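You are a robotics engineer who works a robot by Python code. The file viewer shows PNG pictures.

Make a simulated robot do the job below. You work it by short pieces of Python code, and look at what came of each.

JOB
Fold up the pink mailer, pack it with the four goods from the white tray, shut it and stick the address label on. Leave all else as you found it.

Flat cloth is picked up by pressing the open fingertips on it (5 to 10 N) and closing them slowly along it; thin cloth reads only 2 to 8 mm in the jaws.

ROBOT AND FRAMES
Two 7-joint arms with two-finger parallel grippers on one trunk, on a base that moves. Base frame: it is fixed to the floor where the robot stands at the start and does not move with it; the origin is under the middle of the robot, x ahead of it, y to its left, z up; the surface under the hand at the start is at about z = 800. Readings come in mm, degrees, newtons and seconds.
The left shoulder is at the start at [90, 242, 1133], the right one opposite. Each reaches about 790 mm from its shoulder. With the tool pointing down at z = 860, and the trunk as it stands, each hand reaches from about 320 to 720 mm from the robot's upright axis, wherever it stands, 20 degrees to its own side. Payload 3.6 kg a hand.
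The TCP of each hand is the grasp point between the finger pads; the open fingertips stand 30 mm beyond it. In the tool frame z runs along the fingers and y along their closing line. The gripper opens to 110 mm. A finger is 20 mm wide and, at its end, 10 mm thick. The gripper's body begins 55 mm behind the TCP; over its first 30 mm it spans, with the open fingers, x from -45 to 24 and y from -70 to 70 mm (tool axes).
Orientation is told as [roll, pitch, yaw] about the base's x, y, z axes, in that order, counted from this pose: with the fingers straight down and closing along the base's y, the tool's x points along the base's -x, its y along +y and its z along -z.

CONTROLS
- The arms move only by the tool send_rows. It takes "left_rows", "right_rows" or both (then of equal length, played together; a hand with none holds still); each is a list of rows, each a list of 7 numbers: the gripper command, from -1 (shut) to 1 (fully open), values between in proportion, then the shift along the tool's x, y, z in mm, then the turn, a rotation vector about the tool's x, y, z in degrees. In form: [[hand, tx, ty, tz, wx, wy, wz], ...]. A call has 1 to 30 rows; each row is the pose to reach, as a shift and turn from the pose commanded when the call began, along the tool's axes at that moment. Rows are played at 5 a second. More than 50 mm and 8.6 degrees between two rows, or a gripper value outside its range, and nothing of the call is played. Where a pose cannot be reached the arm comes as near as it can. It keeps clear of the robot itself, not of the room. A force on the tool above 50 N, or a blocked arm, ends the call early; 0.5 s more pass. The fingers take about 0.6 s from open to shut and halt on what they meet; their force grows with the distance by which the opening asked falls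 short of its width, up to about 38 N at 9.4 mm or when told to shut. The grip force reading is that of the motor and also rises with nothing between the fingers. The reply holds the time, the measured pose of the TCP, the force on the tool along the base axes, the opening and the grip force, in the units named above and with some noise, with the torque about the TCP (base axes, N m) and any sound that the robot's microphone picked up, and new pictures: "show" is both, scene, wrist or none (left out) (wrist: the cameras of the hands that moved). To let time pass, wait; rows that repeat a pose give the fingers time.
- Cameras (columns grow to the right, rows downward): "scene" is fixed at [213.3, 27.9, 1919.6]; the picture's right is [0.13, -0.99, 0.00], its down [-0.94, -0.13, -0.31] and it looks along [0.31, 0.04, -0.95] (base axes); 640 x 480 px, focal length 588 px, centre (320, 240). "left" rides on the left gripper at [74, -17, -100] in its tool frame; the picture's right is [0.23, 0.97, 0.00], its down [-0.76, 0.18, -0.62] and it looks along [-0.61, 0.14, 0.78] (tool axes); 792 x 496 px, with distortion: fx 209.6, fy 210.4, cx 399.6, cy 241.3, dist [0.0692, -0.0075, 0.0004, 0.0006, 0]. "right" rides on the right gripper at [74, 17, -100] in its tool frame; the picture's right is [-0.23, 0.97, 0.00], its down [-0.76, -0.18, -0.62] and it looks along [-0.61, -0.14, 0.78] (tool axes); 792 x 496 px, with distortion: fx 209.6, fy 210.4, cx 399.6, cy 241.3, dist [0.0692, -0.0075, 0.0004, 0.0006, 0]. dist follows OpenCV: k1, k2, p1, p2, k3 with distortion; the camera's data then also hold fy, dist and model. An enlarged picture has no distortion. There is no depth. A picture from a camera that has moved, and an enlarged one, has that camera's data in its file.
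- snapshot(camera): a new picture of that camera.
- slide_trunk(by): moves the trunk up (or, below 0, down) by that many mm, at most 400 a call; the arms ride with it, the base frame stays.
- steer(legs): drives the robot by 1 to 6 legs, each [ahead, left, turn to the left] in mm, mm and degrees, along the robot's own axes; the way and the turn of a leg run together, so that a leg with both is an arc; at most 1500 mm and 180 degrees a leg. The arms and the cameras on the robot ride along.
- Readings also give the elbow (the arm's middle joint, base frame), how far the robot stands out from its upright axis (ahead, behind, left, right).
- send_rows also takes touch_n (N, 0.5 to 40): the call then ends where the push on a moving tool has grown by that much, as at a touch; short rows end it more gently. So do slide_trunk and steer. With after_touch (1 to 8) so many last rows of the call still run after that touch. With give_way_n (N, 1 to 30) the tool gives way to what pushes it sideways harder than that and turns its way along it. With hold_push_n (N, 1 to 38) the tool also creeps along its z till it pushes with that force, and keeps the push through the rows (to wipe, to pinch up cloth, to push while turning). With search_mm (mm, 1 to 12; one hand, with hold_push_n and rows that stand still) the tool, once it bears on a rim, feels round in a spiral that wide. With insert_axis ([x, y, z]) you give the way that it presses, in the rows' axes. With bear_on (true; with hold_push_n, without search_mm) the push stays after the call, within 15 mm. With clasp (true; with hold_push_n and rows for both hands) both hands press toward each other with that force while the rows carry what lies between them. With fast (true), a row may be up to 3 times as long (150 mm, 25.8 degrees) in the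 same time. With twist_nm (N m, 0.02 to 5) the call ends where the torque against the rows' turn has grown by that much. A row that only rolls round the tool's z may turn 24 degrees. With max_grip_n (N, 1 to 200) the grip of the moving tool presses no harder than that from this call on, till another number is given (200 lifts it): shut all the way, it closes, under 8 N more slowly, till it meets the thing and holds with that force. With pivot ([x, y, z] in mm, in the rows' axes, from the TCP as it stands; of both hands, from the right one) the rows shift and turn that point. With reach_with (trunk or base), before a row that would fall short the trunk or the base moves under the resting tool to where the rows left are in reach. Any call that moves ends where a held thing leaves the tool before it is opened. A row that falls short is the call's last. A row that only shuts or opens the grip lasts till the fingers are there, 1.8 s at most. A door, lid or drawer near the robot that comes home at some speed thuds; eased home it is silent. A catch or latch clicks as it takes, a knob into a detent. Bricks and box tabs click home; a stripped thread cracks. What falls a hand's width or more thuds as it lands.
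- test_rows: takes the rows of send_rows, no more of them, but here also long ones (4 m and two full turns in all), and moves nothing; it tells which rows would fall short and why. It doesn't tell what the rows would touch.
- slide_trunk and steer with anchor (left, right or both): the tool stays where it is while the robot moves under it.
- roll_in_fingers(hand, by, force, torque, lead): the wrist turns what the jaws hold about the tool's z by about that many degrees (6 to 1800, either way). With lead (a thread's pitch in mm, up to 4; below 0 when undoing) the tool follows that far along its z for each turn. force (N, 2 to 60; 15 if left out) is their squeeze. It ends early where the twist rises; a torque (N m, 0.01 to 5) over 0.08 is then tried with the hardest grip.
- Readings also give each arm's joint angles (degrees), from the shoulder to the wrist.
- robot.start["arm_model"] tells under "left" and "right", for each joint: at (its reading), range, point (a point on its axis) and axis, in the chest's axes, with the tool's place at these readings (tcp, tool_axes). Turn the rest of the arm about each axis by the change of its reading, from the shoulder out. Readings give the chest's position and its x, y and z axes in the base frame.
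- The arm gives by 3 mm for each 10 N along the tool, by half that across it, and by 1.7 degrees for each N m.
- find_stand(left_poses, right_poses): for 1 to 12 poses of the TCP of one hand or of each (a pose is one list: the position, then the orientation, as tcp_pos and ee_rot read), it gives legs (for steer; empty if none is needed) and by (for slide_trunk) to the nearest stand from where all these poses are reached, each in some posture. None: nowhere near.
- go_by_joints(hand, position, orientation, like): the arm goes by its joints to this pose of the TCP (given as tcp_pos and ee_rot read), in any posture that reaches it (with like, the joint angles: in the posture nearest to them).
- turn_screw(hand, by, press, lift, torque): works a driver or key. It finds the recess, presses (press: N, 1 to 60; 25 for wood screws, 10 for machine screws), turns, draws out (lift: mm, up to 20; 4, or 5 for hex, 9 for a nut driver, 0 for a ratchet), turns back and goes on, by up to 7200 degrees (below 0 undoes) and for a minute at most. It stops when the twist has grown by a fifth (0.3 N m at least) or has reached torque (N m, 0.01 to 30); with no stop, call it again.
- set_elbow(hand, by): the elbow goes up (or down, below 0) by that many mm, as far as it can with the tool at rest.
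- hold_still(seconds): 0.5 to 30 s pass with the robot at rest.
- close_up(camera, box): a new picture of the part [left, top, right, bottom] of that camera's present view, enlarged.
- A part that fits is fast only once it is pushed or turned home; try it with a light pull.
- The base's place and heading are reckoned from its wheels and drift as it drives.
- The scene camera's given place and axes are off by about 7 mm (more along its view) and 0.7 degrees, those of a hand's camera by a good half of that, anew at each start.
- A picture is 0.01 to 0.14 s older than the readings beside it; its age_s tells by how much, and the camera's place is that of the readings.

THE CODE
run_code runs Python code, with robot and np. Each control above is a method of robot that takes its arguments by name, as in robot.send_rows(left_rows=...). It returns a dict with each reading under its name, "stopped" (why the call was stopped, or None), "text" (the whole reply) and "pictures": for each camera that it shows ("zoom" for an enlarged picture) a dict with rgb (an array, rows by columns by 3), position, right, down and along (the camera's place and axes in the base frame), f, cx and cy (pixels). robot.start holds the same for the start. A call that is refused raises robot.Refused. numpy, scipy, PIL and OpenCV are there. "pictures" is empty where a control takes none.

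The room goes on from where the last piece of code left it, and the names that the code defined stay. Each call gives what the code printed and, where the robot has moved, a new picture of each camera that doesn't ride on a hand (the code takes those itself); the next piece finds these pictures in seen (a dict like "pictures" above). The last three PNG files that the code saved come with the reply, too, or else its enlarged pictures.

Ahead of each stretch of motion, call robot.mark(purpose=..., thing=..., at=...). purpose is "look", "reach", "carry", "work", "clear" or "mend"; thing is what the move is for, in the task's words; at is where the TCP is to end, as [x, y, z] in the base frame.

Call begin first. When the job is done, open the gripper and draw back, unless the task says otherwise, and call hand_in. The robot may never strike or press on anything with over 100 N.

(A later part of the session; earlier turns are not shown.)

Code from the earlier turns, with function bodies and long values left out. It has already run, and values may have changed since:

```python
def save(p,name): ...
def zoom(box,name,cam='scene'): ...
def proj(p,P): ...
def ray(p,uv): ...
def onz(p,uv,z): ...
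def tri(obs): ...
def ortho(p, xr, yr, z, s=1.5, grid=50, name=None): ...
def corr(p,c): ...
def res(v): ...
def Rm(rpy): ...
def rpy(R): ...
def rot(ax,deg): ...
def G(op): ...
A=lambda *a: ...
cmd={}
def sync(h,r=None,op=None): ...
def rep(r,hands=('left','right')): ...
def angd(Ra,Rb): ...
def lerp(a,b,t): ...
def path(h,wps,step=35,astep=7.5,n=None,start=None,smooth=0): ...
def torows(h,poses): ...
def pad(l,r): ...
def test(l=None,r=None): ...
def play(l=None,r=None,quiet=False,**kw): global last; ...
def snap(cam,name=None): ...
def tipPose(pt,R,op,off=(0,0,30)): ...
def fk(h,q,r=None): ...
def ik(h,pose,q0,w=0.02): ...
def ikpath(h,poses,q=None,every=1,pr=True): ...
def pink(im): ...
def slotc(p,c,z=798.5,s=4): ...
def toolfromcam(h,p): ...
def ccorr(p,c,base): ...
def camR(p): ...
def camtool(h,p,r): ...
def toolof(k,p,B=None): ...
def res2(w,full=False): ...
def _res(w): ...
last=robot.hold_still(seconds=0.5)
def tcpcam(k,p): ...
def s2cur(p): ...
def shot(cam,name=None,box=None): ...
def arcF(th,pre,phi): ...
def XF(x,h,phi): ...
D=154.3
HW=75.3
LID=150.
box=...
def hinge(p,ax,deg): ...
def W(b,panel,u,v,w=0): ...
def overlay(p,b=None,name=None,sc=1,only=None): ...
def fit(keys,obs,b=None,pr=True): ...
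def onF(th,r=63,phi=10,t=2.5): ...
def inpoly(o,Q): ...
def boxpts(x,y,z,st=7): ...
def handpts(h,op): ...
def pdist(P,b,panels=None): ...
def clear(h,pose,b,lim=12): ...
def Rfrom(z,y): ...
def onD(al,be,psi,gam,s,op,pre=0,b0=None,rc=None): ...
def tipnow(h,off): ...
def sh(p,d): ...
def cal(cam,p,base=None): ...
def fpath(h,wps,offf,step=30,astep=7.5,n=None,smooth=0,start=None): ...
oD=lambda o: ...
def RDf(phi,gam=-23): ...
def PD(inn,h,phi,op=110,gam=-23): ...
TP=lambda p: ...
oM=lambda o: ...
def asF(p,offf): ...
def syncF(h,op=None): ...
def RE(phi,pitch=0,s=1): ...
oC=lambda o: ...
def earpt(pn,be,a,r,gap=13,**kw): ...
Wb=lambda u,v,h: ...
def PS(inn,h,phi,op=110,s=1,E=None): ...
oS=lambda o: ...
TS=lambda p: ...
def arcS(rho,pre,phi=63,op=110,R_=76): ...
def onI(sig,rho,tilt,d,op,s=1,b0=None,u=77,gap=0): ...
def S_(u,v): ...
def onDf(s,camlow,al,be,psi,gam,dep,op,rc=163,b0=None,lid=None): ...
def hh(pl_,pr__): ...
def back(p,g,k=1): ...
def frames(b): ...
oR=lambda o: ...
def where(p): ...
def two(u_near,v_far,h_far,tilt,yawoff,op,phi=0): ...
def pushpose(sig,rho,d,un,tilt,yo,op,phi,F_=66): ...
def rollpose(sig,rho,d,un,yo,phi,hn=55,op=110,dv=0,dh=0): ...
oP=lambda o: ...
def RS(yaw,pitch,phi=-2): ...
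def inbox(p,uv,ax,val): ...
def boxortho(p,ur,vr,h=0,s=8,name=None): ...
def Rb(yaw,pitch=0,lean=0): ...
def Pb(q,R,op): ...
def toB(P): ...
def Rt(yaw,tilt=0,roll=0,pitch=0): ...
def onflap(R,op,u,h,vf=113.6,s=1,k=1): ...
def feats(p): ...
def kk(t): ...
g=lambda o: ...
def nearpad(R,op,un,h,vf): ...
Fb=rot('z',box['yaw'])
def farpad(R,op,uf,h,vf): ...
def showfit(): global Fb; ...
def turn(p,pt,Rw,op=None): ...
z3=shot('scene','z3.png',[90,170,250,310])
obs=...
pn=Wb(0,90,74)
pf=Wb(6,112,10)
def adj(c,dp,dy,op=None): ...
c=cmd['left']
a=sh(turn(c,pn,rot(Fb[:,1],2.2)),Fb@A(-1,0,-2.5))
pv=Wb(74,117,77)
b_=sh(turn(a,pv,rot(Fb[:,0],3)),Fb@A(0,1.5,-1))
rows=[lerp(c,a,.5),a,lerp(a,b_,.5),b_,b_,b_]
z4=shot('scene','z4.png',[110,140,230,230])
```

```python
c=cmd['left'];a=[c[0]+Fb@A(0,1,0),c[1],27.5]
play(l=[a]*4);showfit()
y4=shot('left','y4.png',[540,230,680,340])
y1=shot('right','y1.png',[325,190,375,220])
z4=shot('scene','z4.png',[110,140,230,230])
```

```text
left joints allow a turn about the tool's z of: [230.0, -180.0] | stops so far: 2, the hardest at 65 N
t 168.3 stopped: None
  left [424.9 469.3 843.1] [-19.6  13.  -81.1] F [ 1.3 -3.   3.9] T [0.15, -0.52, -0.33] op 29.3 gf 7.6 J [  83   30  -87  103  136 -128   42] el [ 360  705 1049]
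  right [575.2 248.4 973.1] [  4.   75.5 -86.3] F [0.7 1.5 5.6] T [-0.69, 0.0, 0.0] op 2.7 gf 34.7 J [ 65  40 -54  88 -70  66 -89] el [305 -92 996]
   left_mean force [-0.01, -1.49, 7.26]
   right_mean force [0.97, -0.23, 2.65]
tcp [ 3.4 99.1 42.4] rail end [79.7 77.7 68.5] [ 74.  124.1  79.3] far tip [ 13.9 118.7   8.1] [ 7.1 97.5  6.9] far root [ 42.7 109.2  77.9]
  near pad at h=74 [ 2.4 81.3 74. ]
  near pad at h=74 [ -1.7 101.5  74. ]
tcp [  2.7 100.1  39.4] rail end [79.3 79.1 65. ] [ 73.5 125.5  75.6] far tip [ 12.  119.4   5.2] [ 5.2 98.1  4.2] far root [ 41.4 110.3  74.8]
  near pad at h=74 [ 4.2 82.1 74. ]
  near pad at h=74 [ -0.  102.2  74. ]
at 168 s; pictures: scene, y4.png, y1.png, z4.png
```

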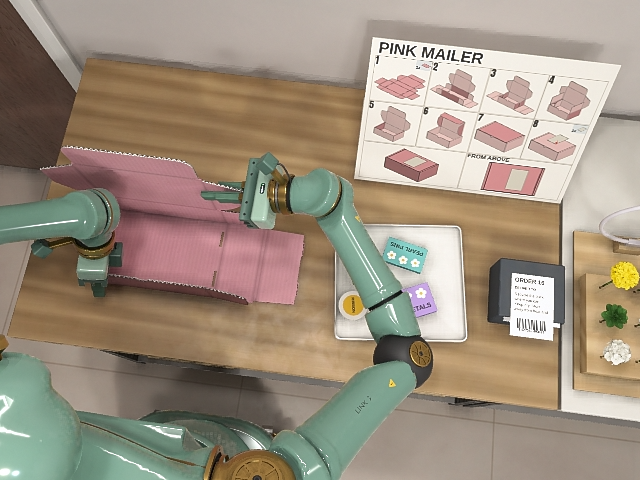

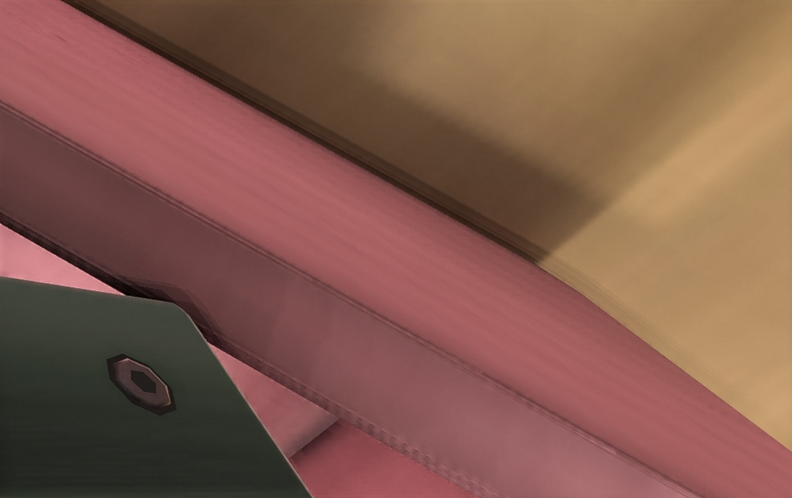

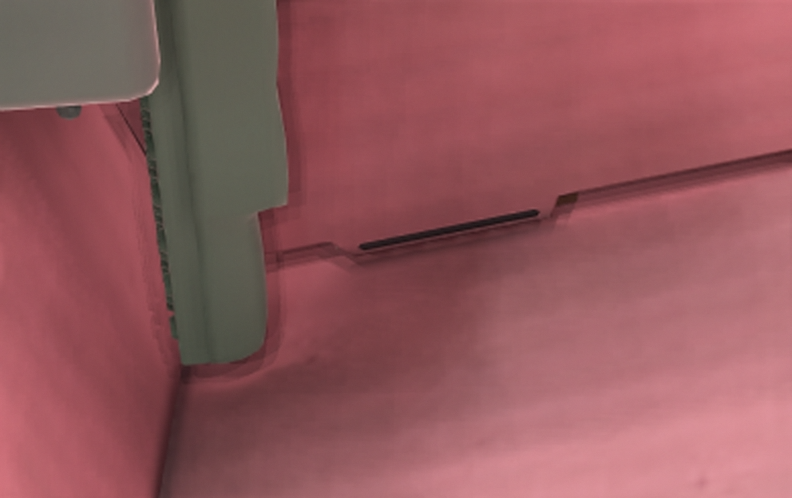

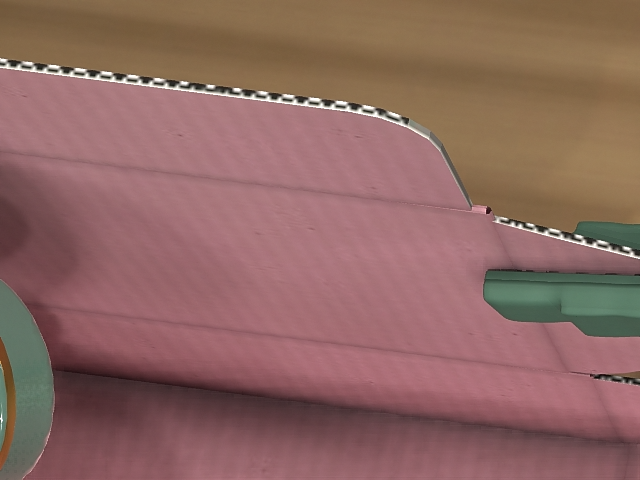

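```python
sync('left',op=27.5);c=cmd['left'];oc=lambda o:A(10,o/2,31)
p0=c[0]+c[1]@oc(29.3);print(p0)
box.update(yaw=0.6);Fb=rot('z',box['yaw'])
wp=[[p0+A(0,0,1.5),Fb@Rb(-83,13,11),27.5],[p0+A(-.5,0,1.5),Fb@Rb(-87,8,6),24],[p0+A(-1,0,1),Fb@Rb(-90,7,1),24]]
L=fpath('left',wp,oc,n=5)
c=cmd['right'];d=Fb@A(.58,-.81,0)
Rr=[sh(c,d*k) for k in(1,3,6,9,10.5)]
robot.mark(purpose='mend',thing='left side wall of the mailer (flap out over the slots)',at=list(L[-1][0]))
play(l=L+[L[-1]]*2,r=Rr+[Rr[-1]]*2)
y4=shot('left','y4.png',[350,130,680,340])
y1=shot('right','y1.png',[325,190,375,220])
z3=shot('scene','z3.png',[90,170,250,310])
```

```text
[425.6 487.  812.1]
left joints allow a turn about the tool's z of: [230.0, -170.0] | right joints allow a turn about the tool's z of: [320.0, -80.0] | stops so far: 2, the hardest at 65 N | stopped in row 3 (left hand): the held thing left the tool; the commanded pose is now the measured one
t 169.3 stopped: stopped in row 3 (left hand): the held thing left the tool; the commanded pose is now the measured one
  left [421.  470.3 840.7] [-14.3  12.2 -82. ] F [ 0.3 -1.2  0.6] T [-0.01, -0.01, -0.01] op 30.4 gf 0.1 J [  81   31  -86  109  130 -128   44] el [ 356  711 1040]
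  right [575.6 248.3 973. ] [  1.8  76.  -88.1] F [-0.2  0.3 -0.6] T [-0.06, 0.01, -0.05] op 2.7 gf 34.1 J [ 65  40 -54  88 -70  67 -89] el [307 -90 997]
at 169 s; pictures: scene, y4.png, y1.png, z3.png
```

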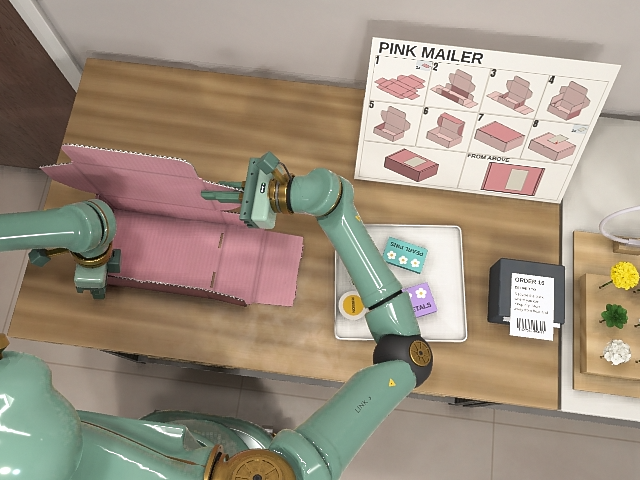

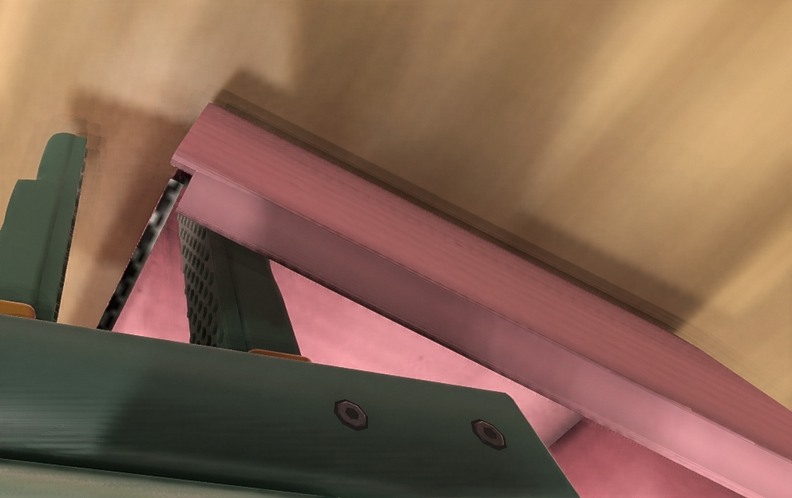

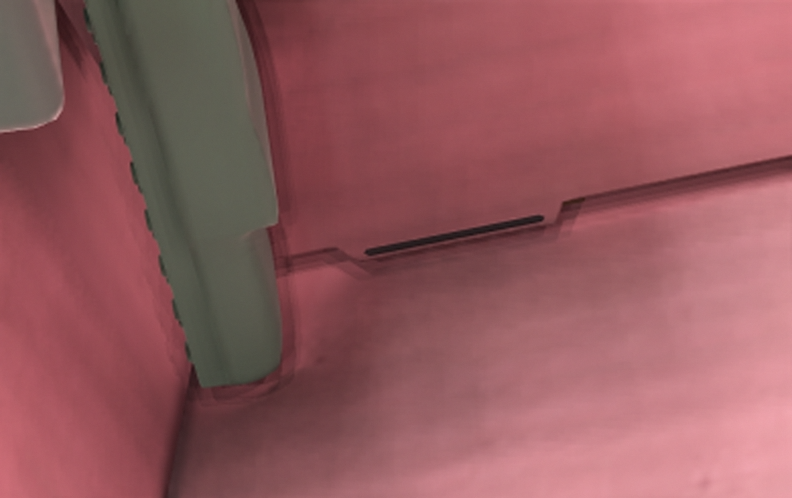

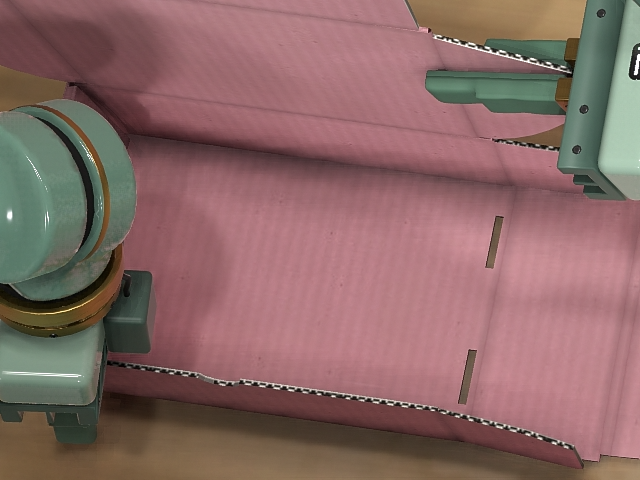

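```python
obs=[(z3,(499.5,216),'base',133.4,-114.6),(z3,(490,268),'base',102.4,-114.6),(z3,(472,350),'base',51.8,-114.6),(z3,(463,404),'base',20.8,-114.6),
(z3,(140,134),'base',(D-1.3,0),(D-1.3,100)),(z3,(500,184),'base',(D-1.3,0),(D-1.3,100)),
(z3,(110,361),'F',(-HW+1.3,0,1.3),(-HW+1.3,100,1.3)),(z3,(430,405),'F',(-HW+1.3,0,1.3),(-HW+1.3,100,1.3)),
(z3,(100,86),'B',(D+HW-1.3,0,1.3),(D+HW-1.3,100,1.3)),(z3,(480,137),'B',(D+HW-1.3,0,1.3),(D+HW-1.3,100,1.3))]
fit(['x','y','yaw','F','B'],obs);sync('left',op=30.4);sync('right',op=0);showfit()
c=cmd['left'];p0=c[0]+c[1]@oc(30.4);print(toB(p0))
wp=[[p0+Fb@A(.5,1.5,0),Fb@Rb(-86,10,7),30.4],[p0+Fb@A(1,4,-1),Fb@Rb(-90,7,1),30.4]]
L=fpath('left',wp,oc,n=4);feats(L[-1])
```

```text
{'x': 422.8, 'y': 380.4, 'yaw': -0.4, 'F': 90.8, 'B': 88.7} max res 0.7
tcp [-2.4 89.9 40. ] rail end [71.3 68.8 73. ] [ 64.4 115.2  83.2] far tip [ 11.7 109.6   6.7] [ 5.  88.4  4.9] far root [ 34.  100.3  78.8]
  near pad at h=74 [-6.  71.6 74. ]
  near pad at h=74 [-10.1  91.7  74. ]
tcp [-2.4 89.9 40. ] rail end [71.3 68.8 73. ] [ 64.4 115.2  83.2] far tip [ 11.7 109.6   6.7] [ 5.  88.4  4.9] far root [ 34.  100.3  78.8]
  near pad at h=74 [-6.  71.6 74. ]
  near pad at h=74 [-10.1  91.7  74. ]
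[  2.1 107.7   9.1]
tcp [ -8.2 101.1  40.5] rail end [56.1 76.3 87.6] [ 56.1 124.3  88.5] far tip [ 13.1 111.7   6.9] [ 3.1 91.7  7.7] far root [ 24.3 113.4  82.1]
  near pad at h=74 [-19.4  90.5  74. ]
  near pad at h=74 [-19.4 110.5  74. ]
at 169 s; pictures: none, as the robot has not moved
```

```python
wp=[[Wb(3,109.5,14),Fb@Rb(-86,16,8),30.4],[Wb(3.5,112.5,19),Fb@Rb(-90,20,3),30.4],[Wb(3.5,114.5,18),Fb@Rb(-90,21,2),30.4]]
L=fpath('left',wp,oc,n=5)
for p in L: feats(p)
robot.mark(purpose='mend',thing='left side wall of the mailer (flap out over the slots)',at=list(L[-1][0]))
play(l=L+[L[-1]])
y4=shot('left','y4.png',[350,130,680,340])
y1=shot('right','y1.png',[325,190,375,220])
z3=shot('scene','z3.png',[90,170,250,310])
```

```text
tcp [-2.4 92.1 43.3] rail end [70.6 68.9 76.5] [ 65.8 115.9  85.2] far tip [ 12.2 110.2   9.3] [ 4.6 89.1  8.2] far root [ 34.7 102.1  81.5]
  near pad at h=74 [-7.6 75.7 74. ]
  near pad at h=74 [-10.7  95.8  74. ]
tcp [-2.2 94.4 46.5] rail end [70.3 69.6 79.6] [ 67.3 116.9  86.8] far tip [ 12.6 110.7  11.7] [ 4.3 90.  11.4] far root [ 35.7 104.2  83.9]
  near pad at h=74 [-8.8 79.7 74. ]
  near pad at h=74 [-10.9  99.8  74. ]
tcp [-1.4 96.9 49. ] rail end [71.4 71.8 81.1] [ 69.6 119.4  86.5] far tip [ 12.7 111.5  13.2] [ 4. 91. 14.] far root [ 37.7 107.4  85. ]
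  near pad at h=74 [-8.6 83.7 74. ]
  near pad at h=74 [-10.1 103.8  74. ]
tcp [-0.6 99.4 51.5] rail end [72.5 73.9 82.6] [ 71.9 121.8  86.1] far tip [ 12.8 112.3  14.8] [ 3.7 92.  16.6] far root [ 39.7 110.4  85.9]
  near pad at h=74 [-8.5 87.6 74. ]
  near pad at h=74 [ -9.3 107.6  74. ]
tcp [  0.4 103.3  52. ] rail end [74.3 78.3 81.7] [ 74.3 126.2  83.4] far tip [ 12.8 114.6  14.4] [ 3.5 94.5 17.3] far root [ 41.9 115.2  84.7]
  near pad at h=74 [-7.3 92.5 74. ]
  near pad at h=74 [ -7.5 112.5  74. ]
left joints allow a turn about the tool's z of: [220.0, -190.0] | stops so far: 2, the hardest at 65 N
t 170.9 stopped: None
  left [422.8 483.2 854.8] [-21.    1.7 -90.5] F [-0.5 -1.1  0. ] T [0.0, -0.03, -0.03] op 29.9 gf 0.4 J [  77   36  -78  108  135 -128   27] el [ 337  736 1032]
  right [575.5 248.6 973.2] [  1.7  76.  -88.3] F [-0.8  2.  -0.5] T [0.06, 0.14, -0.11] op 2.7 gf 34.5 J [ 65  40 -54  88 -70  67 -89] el [307 -90 997]
at 171 s; pictures: scene, y4.png, y1.png, z3.png
```

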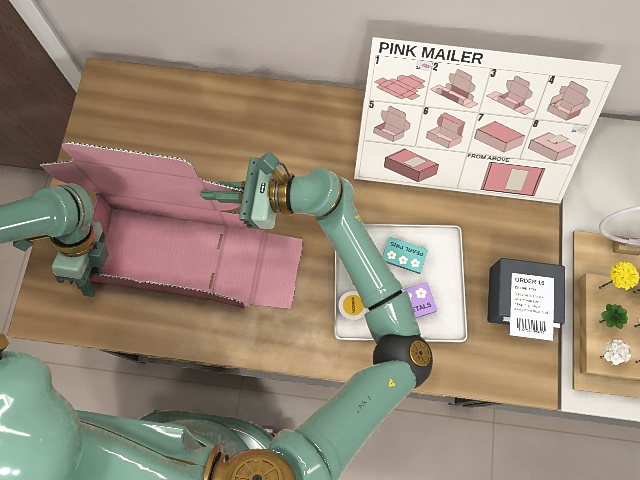

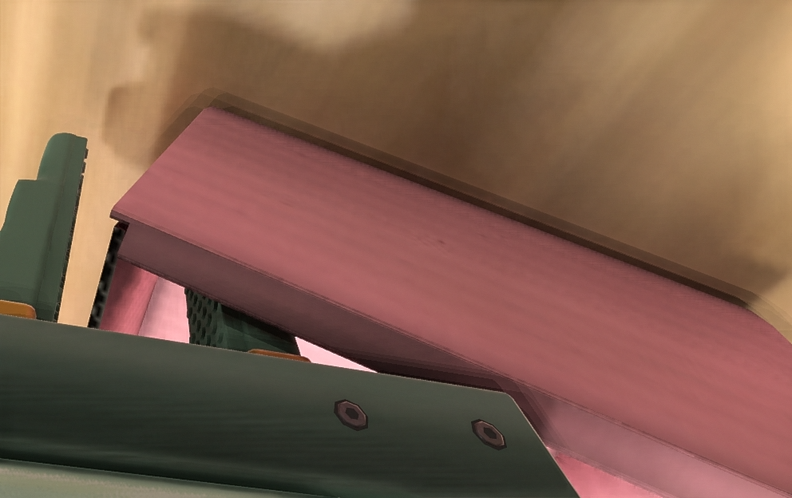

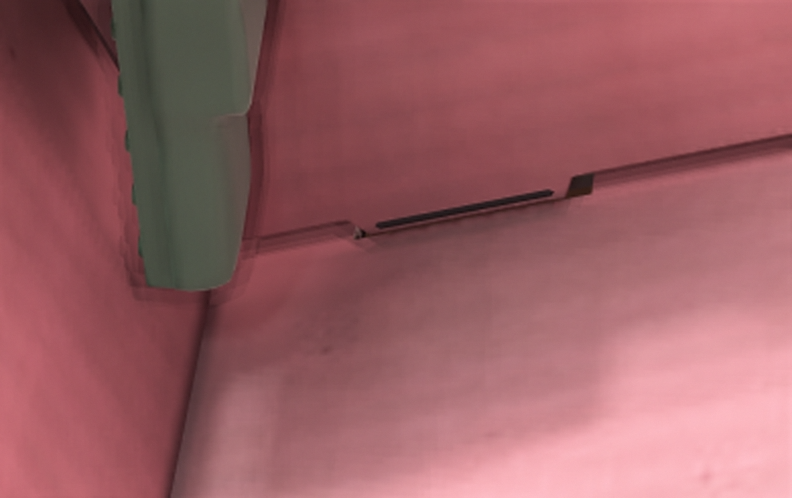

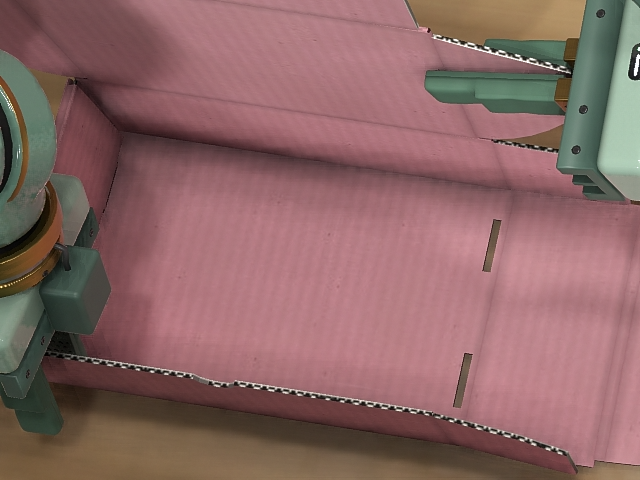

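```python
c=cmd['left'];pv=Wb(74,115,78)
a=sh(c,Fb@A(0,1,-5));b_=sh(turn(a,pv,rot(Fb[:,0],1.2)),Fb@A(0,.5,-4));e=sh(turn(b_,pv,rot(Fb[:,1],1.5)),(0,0,-4))
robot.mark(purpose='work',thing='left side wall of the mailer (tabs into slots)',at=list(e[0]+A(0,0,6)))
play(l=[lerp(c,a,.6),a,lerp(a,b_,.5),b_,lerp(b_,e,.5),e,e,e]);showfit()
y4=shot('left','y4.png',[350,130,680,340])
y1=shot('right','y1.png',[325,190,375,220])
z3=shot('scene','z3.png',[90,170,250,310])
```

```text
left joints allow a turn about the tool's z of: [220.0, -190.0] | stops so far: 2, the hardest at 65 N
t 172.5 stopped: None
  left [423.  484.9 846.1] [-20.8   3.1 -90.6] F [ 0.5 -4.6 10.4] T [-0.01, -0.82, -0.04] op 30.2 gf 1.3 J [  77   36  -79  107  134 -128   27] el [ 339  732 1030]
  right [574.9 248.8 973. ] [  1.7  75.7 -88.4] F [-0.6  2.7 -1.2] T [-0.24, 0.12, -0.12] op 2.7 gf 34.6 J [ 65  40 -54  88 -70  67 -88] el [307 -90 998]
   left_mean force [-0.09, -3.34, 10.57]
   right_mean force [-0.55, 2.5, -1.17]
tcp [ -0.5 104.5  45.4] rail end [73.2 78.6 74.9] [ 73.3 126.6  77.5] far tip [ 12.  116.5   8.1] [ 2.6 96.4 10.6] far root [ 40.9 115.6  78.5]
  near pad at h=74 [-5.6 93.  74. ]
  near pad at h=74 [ -6. 113.  74.]
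tcp [ -0.5 105.5  40.7] rail end [74.1 79.8 68. ] [ 74.2 127.7  70.6] far tip [ 11.  117.6   3.1] [ 1.7 97.4  5.8] far root [ 41.9 116.6  72.6]
  near pad at h=74 [-2.9 93.6 74. ]
  near pad at h=74 [ -3.3 113.6  74. ]
at 173 s; pictures: scene, y4.png, y1.png, z3.png
```

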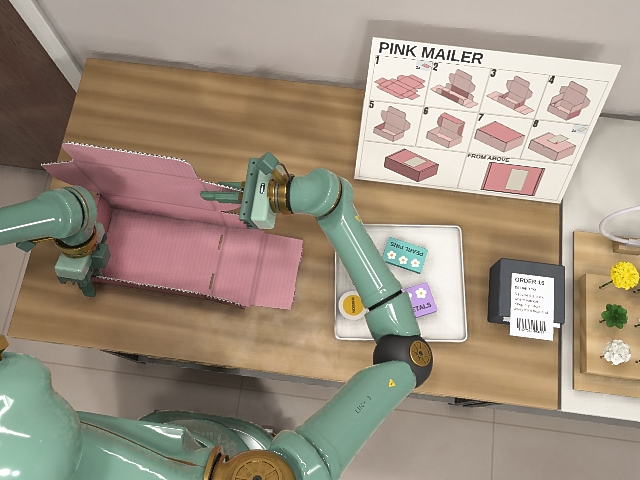

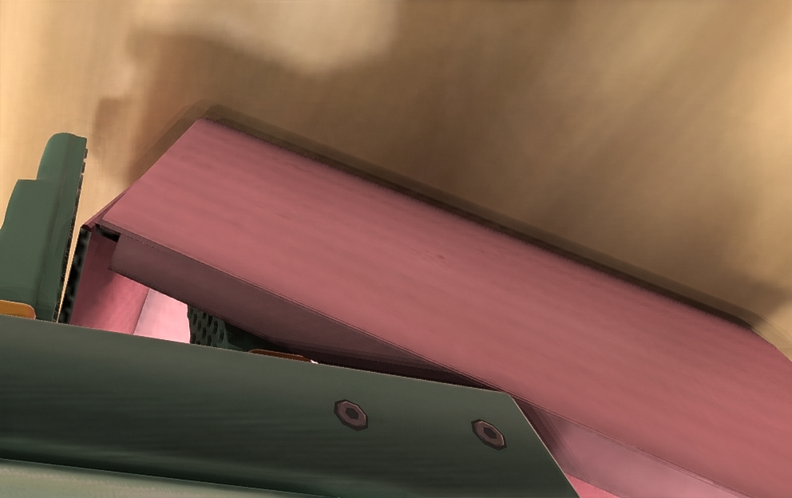

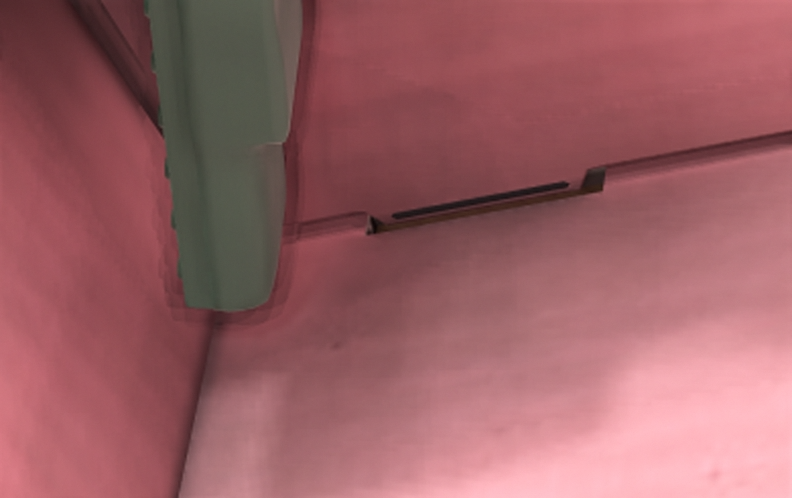

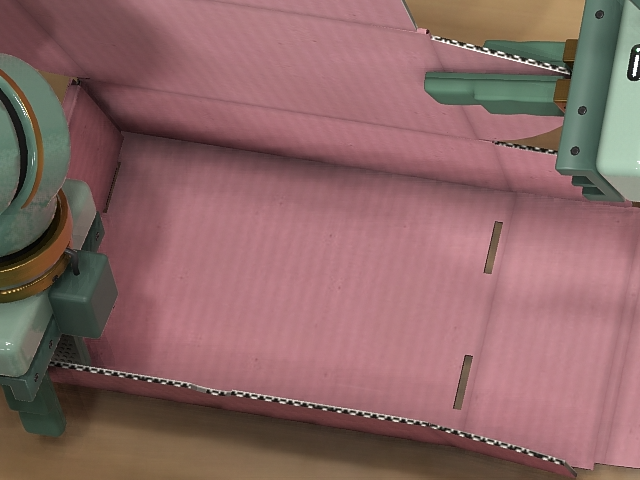

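```python
c=cmd['left'];a=[c[0],c[1],25];cr=cmd['right'];d=Fb@A(-.65,.76,0)
play(l=[a]*5,r=[sh(cr,d*k) for k in(2,4,6,6,6)],quiet=True)
y2=shot('right','y2.png',[325,190,375,220]);rep(last)
e=sh(turn(a,pv,rot(Fb[:,1],1.5)),(0,0,-4.5))
play(l=[lerp(a,e,.5),e,e,e]);showfit()
y1=shot('right','y1.png',[325,190,375,220])
z3=shot('scene','z3.png',[90,170,250,310])
```

```text
left joints allow a turn about the tool's z of: [220.0, -190.0] | right joints allow a turn about the tool's z of: [320.0, -80.0] | stops so far: 2, the hardest at 65 N
t 173.6 stopped: None
  left [424.9 486.2 846.2] [-20.5   3.4 -90.5] F [ 0.6 -0.8  9.4] T [0.0, -0.96, 0.02] op 26.3 gf 4.3 J [  77   36  -79  107  133 -128   27] el [ 342  734 1030]
  right [571.  249.5 976.1] [  3.2  75.6 -86.8] F [ 0.8 -4.2  1.1] T [-0.12, -0.05, -0.08] op 2.7 gf 34.4 J [ 65  40 -54  89 -70  66 -88] el [305 -92 997]
   left_mean force [1.11, -0.33, 9.6]
   right_mean force [0.91, -3.8, 1.31]
left joints allow a turn about the tool's z of: [220.0, -190.0] | stops so far: 2, the hardest at 65 N
t 174.5 stopped: None
  left [425.  486.2 846.2] [-21.1   3.4 -90.4] F [ 1.8  2.2 17.1] T [0.12, -1.28, 0.03] op 26.5 gf 5.1 J [  77   36  -79  107  134 -128   27] el [ 338  734 1030]
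  right [570.8 249.8 976.3] [  3.2  75.6 -86.8] F [ 0.4 -4.   1. ] T [-0.17, -0.03, -0.1] op 2.7 gf 34.3 J [ 65  40 -54  89 -70  66 -88] el [305 -92 997]
   left_mean force [1.37, 1.5, 17.03]
   right_mean force [1.11, -3.87, 1.2]
tcp [  1.5 105.9  45.5] rail end [75.4 80.1 74.5] [ 75.4 128.   77.3] far tip [ 12.  118.    8.9] [ 2.7 97.9 11.3] far root [ 41.3 116.9  79.1]
  near pad at h=74 [-1.5 94.2 74. ]
  near pad at h=74 [ -2.  114.2  74. ]
tcp [ -1.4 105.5  38.2] rail end [73.9 79.8 63.5] [ 74.  127.7  66.1] far tip [  6.6 117.5   1.3] [-2.6 97.3  4.3] far root [ 39.3 116.6  70. ]
  near pad at h=74 [ 1.1 93.4 74. ]
  near pad at h=74 [  0.6 113.5  74. ]
at 175 s; pictures: scene, y2.png, y1.png, z3.png
```

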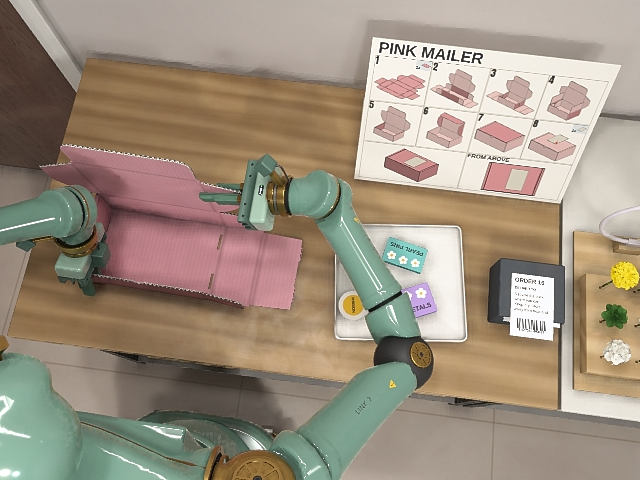

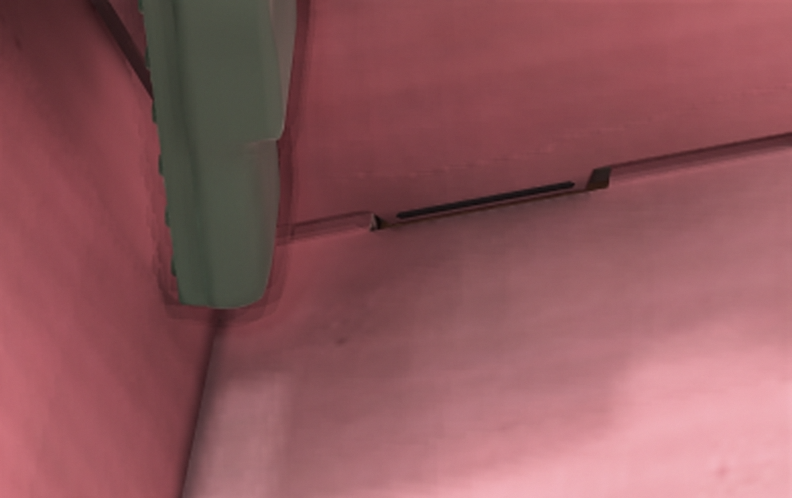

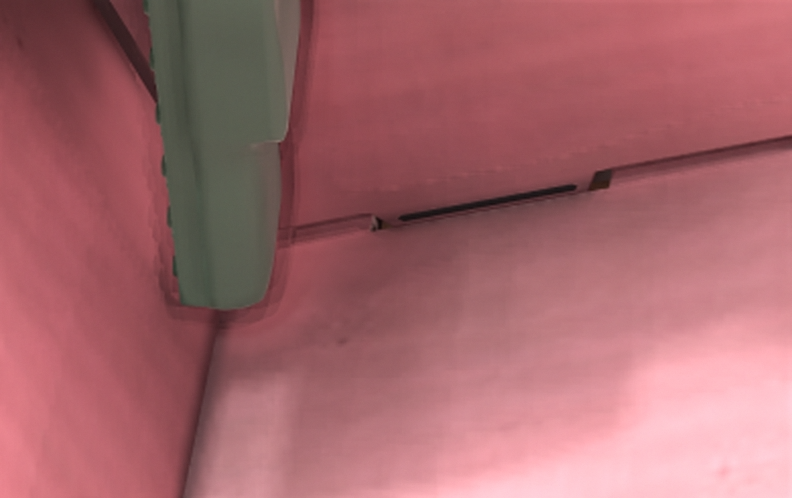

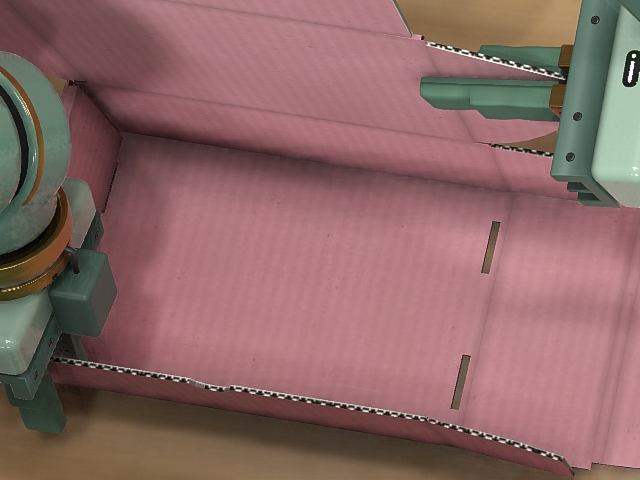

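```python
z5=shot('scene','z5.png',[102,205,130,235])
y5=shot('right','y5.png',[345,190,385,215])
y4=shot('left','y4.png',[365,185,425,235])
obs=[(z3,(496.5,222),'base',133.4,-114.6),(z3,(486,273),'base',102.4,-114.6),(z3,(466.5,355),'base',51.8,-114.6),(z3,(455,409),'base',20.8,-114.6),
(z3,(130,132),'base',(D-1.3,0),(D-1.3,100)),(z3,(500,190),'base',(D-1.3,0),(D-1.3,100)),
(z3,(90,361),'F',(-HW+1.3,0,1.3),(-HW+1.3,100,1.3)),(z3,(420,414),'F',(-HW+1.3,0,1.3),(-HW+1.3,100,1.3)),
(z3,(100,84),'B',(D+HW-1.3,0,1.3),(D+HW-1.3,100,1.3)),(z3,(480,142),'B',(D+HW-1.3,0,1.3),(D+HW-1.3,100,1.3))]
fit(['x','y','yaw','F','B'],obs);showfit()
```

```text
{'x': 421.4, 'y': 384.1, 'yaw': -1.5, 'F': 89.4, 'B': 88.2} max res 0.6
tcp [  0.9 102.1  45.5] rail end [75.3 77.8 74.5] [ 74.4 125.7  77.3] far tip [ 11.2 114.5   8.9] [ 2.3 94.2 11.3] far root [ 40.4 113.9  79.1]
  near pad at h=74 [-1.8 90.4 74. ]
  near pad at h=74 [ -2.7 110.4  74. ]
tcp [ -2.  101.7  38.2] rail end [73.7 77.5 63.5] [ 73.  125.4  66.1] far tip [  5.7 113.9   1.3] [-3.1 93.5  4.3] far root [ 38.5 113.6  70. ]
  near pad at h=74 [ 0.7 89.7 74. ]
  near pad at h=74 [ -0.1 109.7  74. ]
at 175 s; pictures: z5.png, y5.png, y4.png
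```

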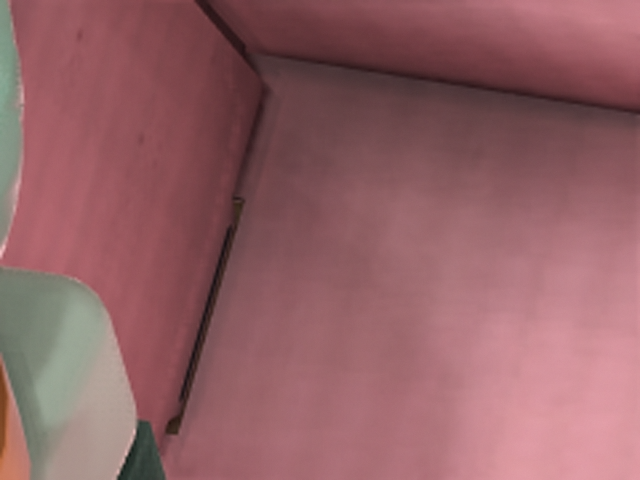

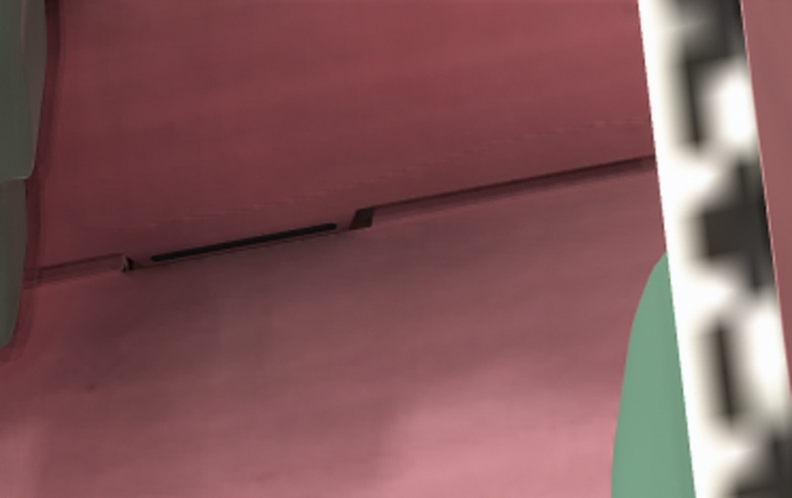

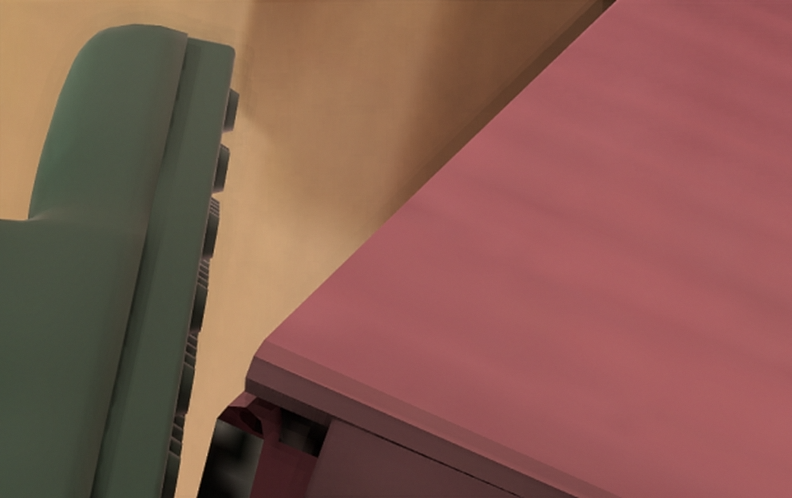

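```python
a=cmd['left'];pv=Wb(74,115,78)
e=sh(turn(a,pv,rot(Fb[:,1],2.0)),Fb@A(1,.7,-8))
play(l=[lerp(a,e,k/4) for k in(1,2,3,4,4,4)]);showfit()
z5=shot('scene','z5.png',[102,205,130,235])
y5=shot('right','y5.png',[345,190,385,215])
```

```text
left joints allow a turn about the tool's z of: [220.0, -200.0] | heard: click, click | stops so far: 2, the hardest at 65 N
t 175.8 stopped: None
  left [423.1 485.8 844.7] [-21.8   3.5 -90.4] F [-3.  -0.1 29.8] T [0.28, -2.15, -0.12] op 26.6 gf 5.2 J [  78   35  -80  106  134 -128   26] el [ 340  732 1030]
  right [569.6 249.6 975.3] [  3.8  75.6 -86.4] F [ 1.5 -2.5  0.5] T [-0.17, -0.12, -0.09] op 2.7 gf 34.2 J [ 65  40 -54  89 -70  66 -88] el [307 -89 999]
   left_mean force [-1.8, 0.71, 29.32]
   right_mean force [1.7, -3.39, 0.06]
tcp [ -1.  101.7  44. ] rail end [73.8 77.4 72. ] [ 72.9 125.3  74.9] far tip [  8.9 114.1   7.2] [ 0.  93.8  9.7] far root [ 39.  113.5  77.1]
  near pad at h=74 [-2.8 89.8 74. ]
  near pad at h=74 [ -3.7 109.8  74. ]
tcp [ -2.4 102.4  32.9] rail end [74.2 78.2 55.5] [ 73.6 126.1  58.2] far tip [  4.1 114.6  -4.2] [-4.6 94.2 -1. ] far root [ 39.2 114.3  63.3]
  near pad at h=74 [ 4.2 90.2 74. ]
  near pad at h=74 [  3.4 110.1  74. ]
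at 176 s; pictures: scene, z5.png, y5.png
```

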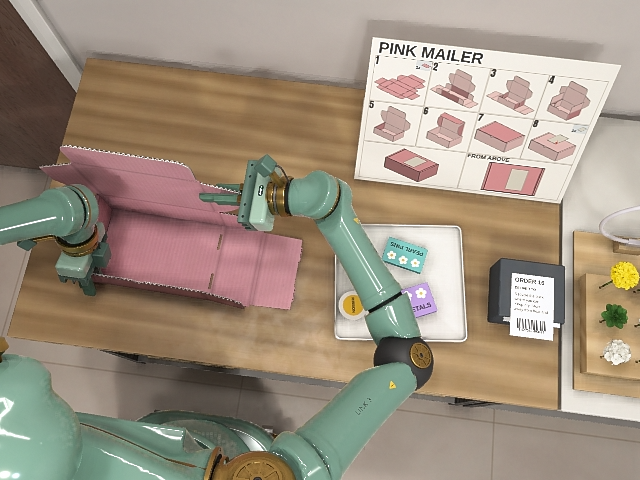

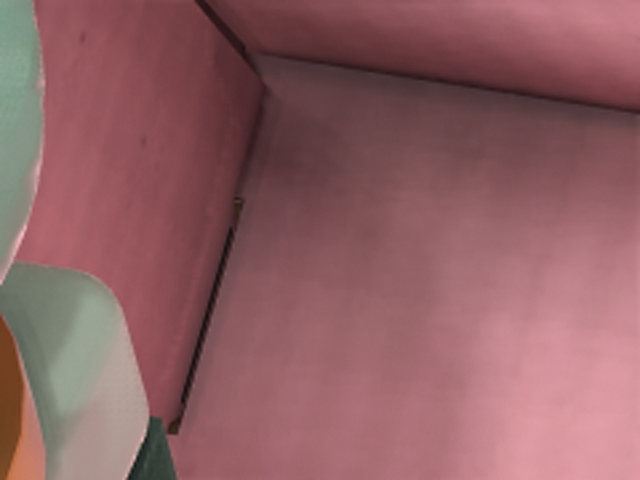

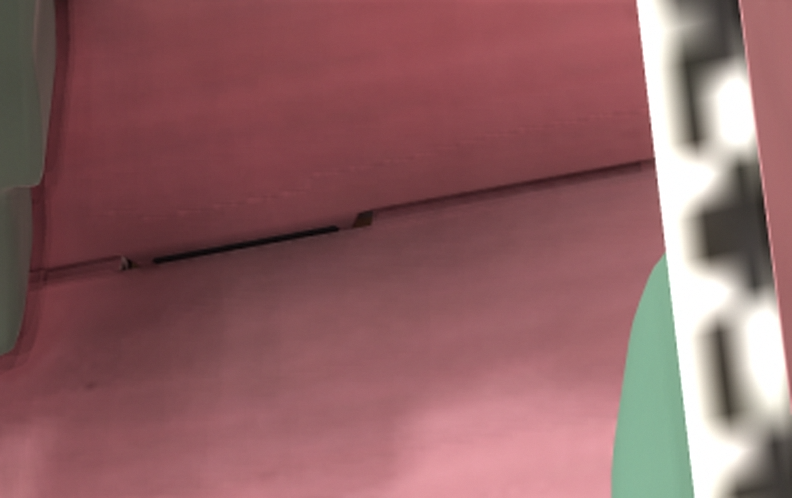

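```python
a=cmd['left'];pv=Wb(74,115,76)
e=sh(turn(a,pv,rot(Fb[:,1],1.0)),Fb@A(.5,0,-5))
play(l=[lerp(a,e,k/2) for k in(1,2,2)],quiet=True);print(last['left_ft_force'])
y5=shot('right','y5.png',[345,190,385,215])
up=[np.array(last['left_tcp_pos'])+Fb@A(0,-1,4),Fb@Rb(-90,20,3),25]
up2=[up[0]+Fb@A(0,-9,8),Fb@Rb(-90,16,1),44]
robot.mark(purpose='clear',thing='left side wall of the mailer',at=list(up2[0]))
play(l=[lerp(e,up,.5),up,lerp(up,up2,.5),up2])
y6=shot('right','y6.png',[345,190,385,215])
z5=shot('scene','z5.png',[102,205,130,235])
```

```text
left joints allow a turn about the tool's z of: [210.0, -200.0] | stops so far: 2, the hardest at 65 N
[-17.4, -7.1, 42.1]
left joints allow a turn about the tool's z of: [220.0, -190.0] | stops so far: 2, the hardest at 65 N
t 178.5 stopped: None
  left [423.2 477.3 854.5] [-16.1   1.  -91.4] F [ 0.5  0.1 -0.9] T [-0.01, -0.01, 0.02] op 43.8 gf 0.1 J [  77   37  -77  111  129 -126   26] el [ 338  738 1030]
  right [572.  252.4 974.1] [  2.4  75.9 -87.6] F [0.3 0.6 0.7] T [-0.04, 0.01, -0.04] op 2.7 gf 35.0 J [ 65  40 -54  89 -70  66 -88] el [310 -86 998]
at 179 s; pictures: scene, y5.png, y6.png, z5.png
```

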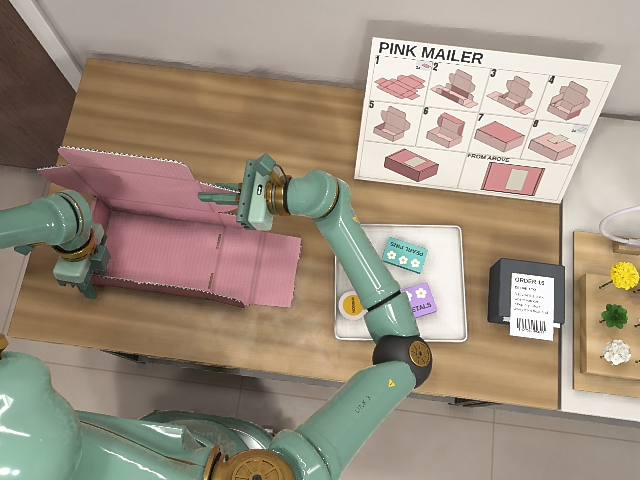

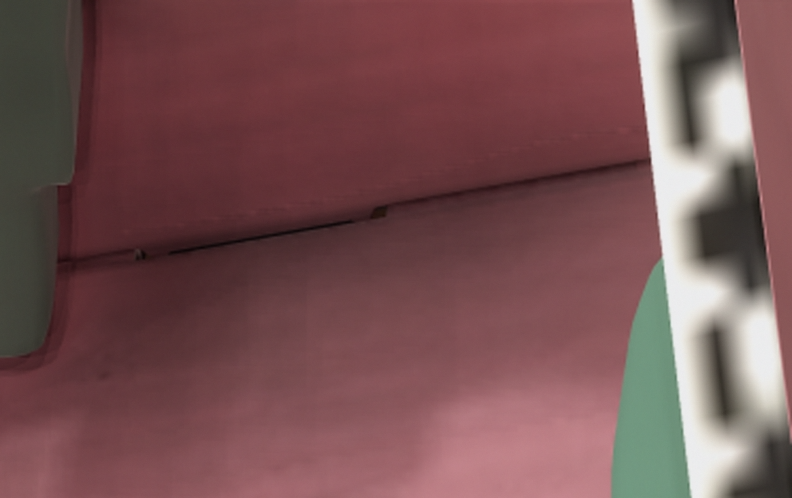

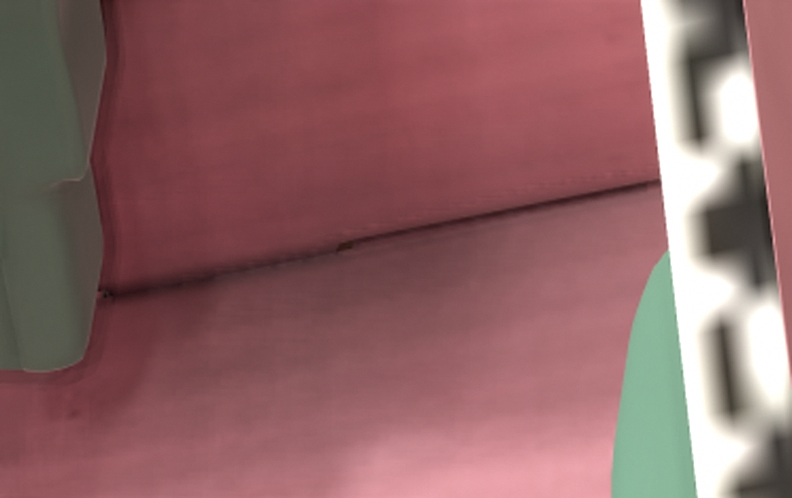

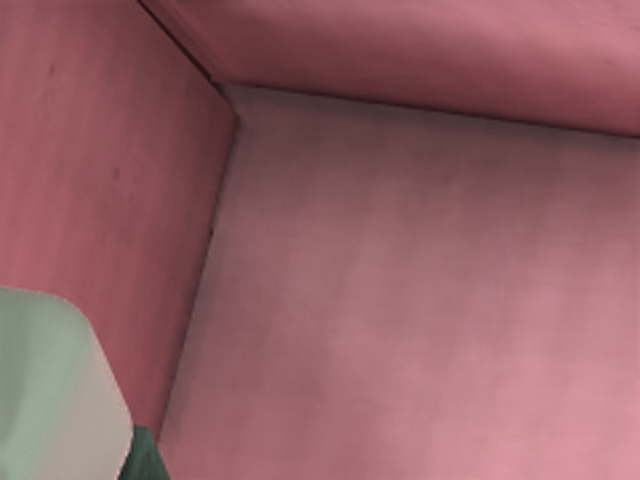

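```python
z3=shot('scene','z3.png',[90,170,250,310])
z6=shot('scene','z6.png',[200,190,340,320])
y4=shot('left','y4.png')
```

```text
at 179 s; pictures: z3.png, z6.png, y4.png
```

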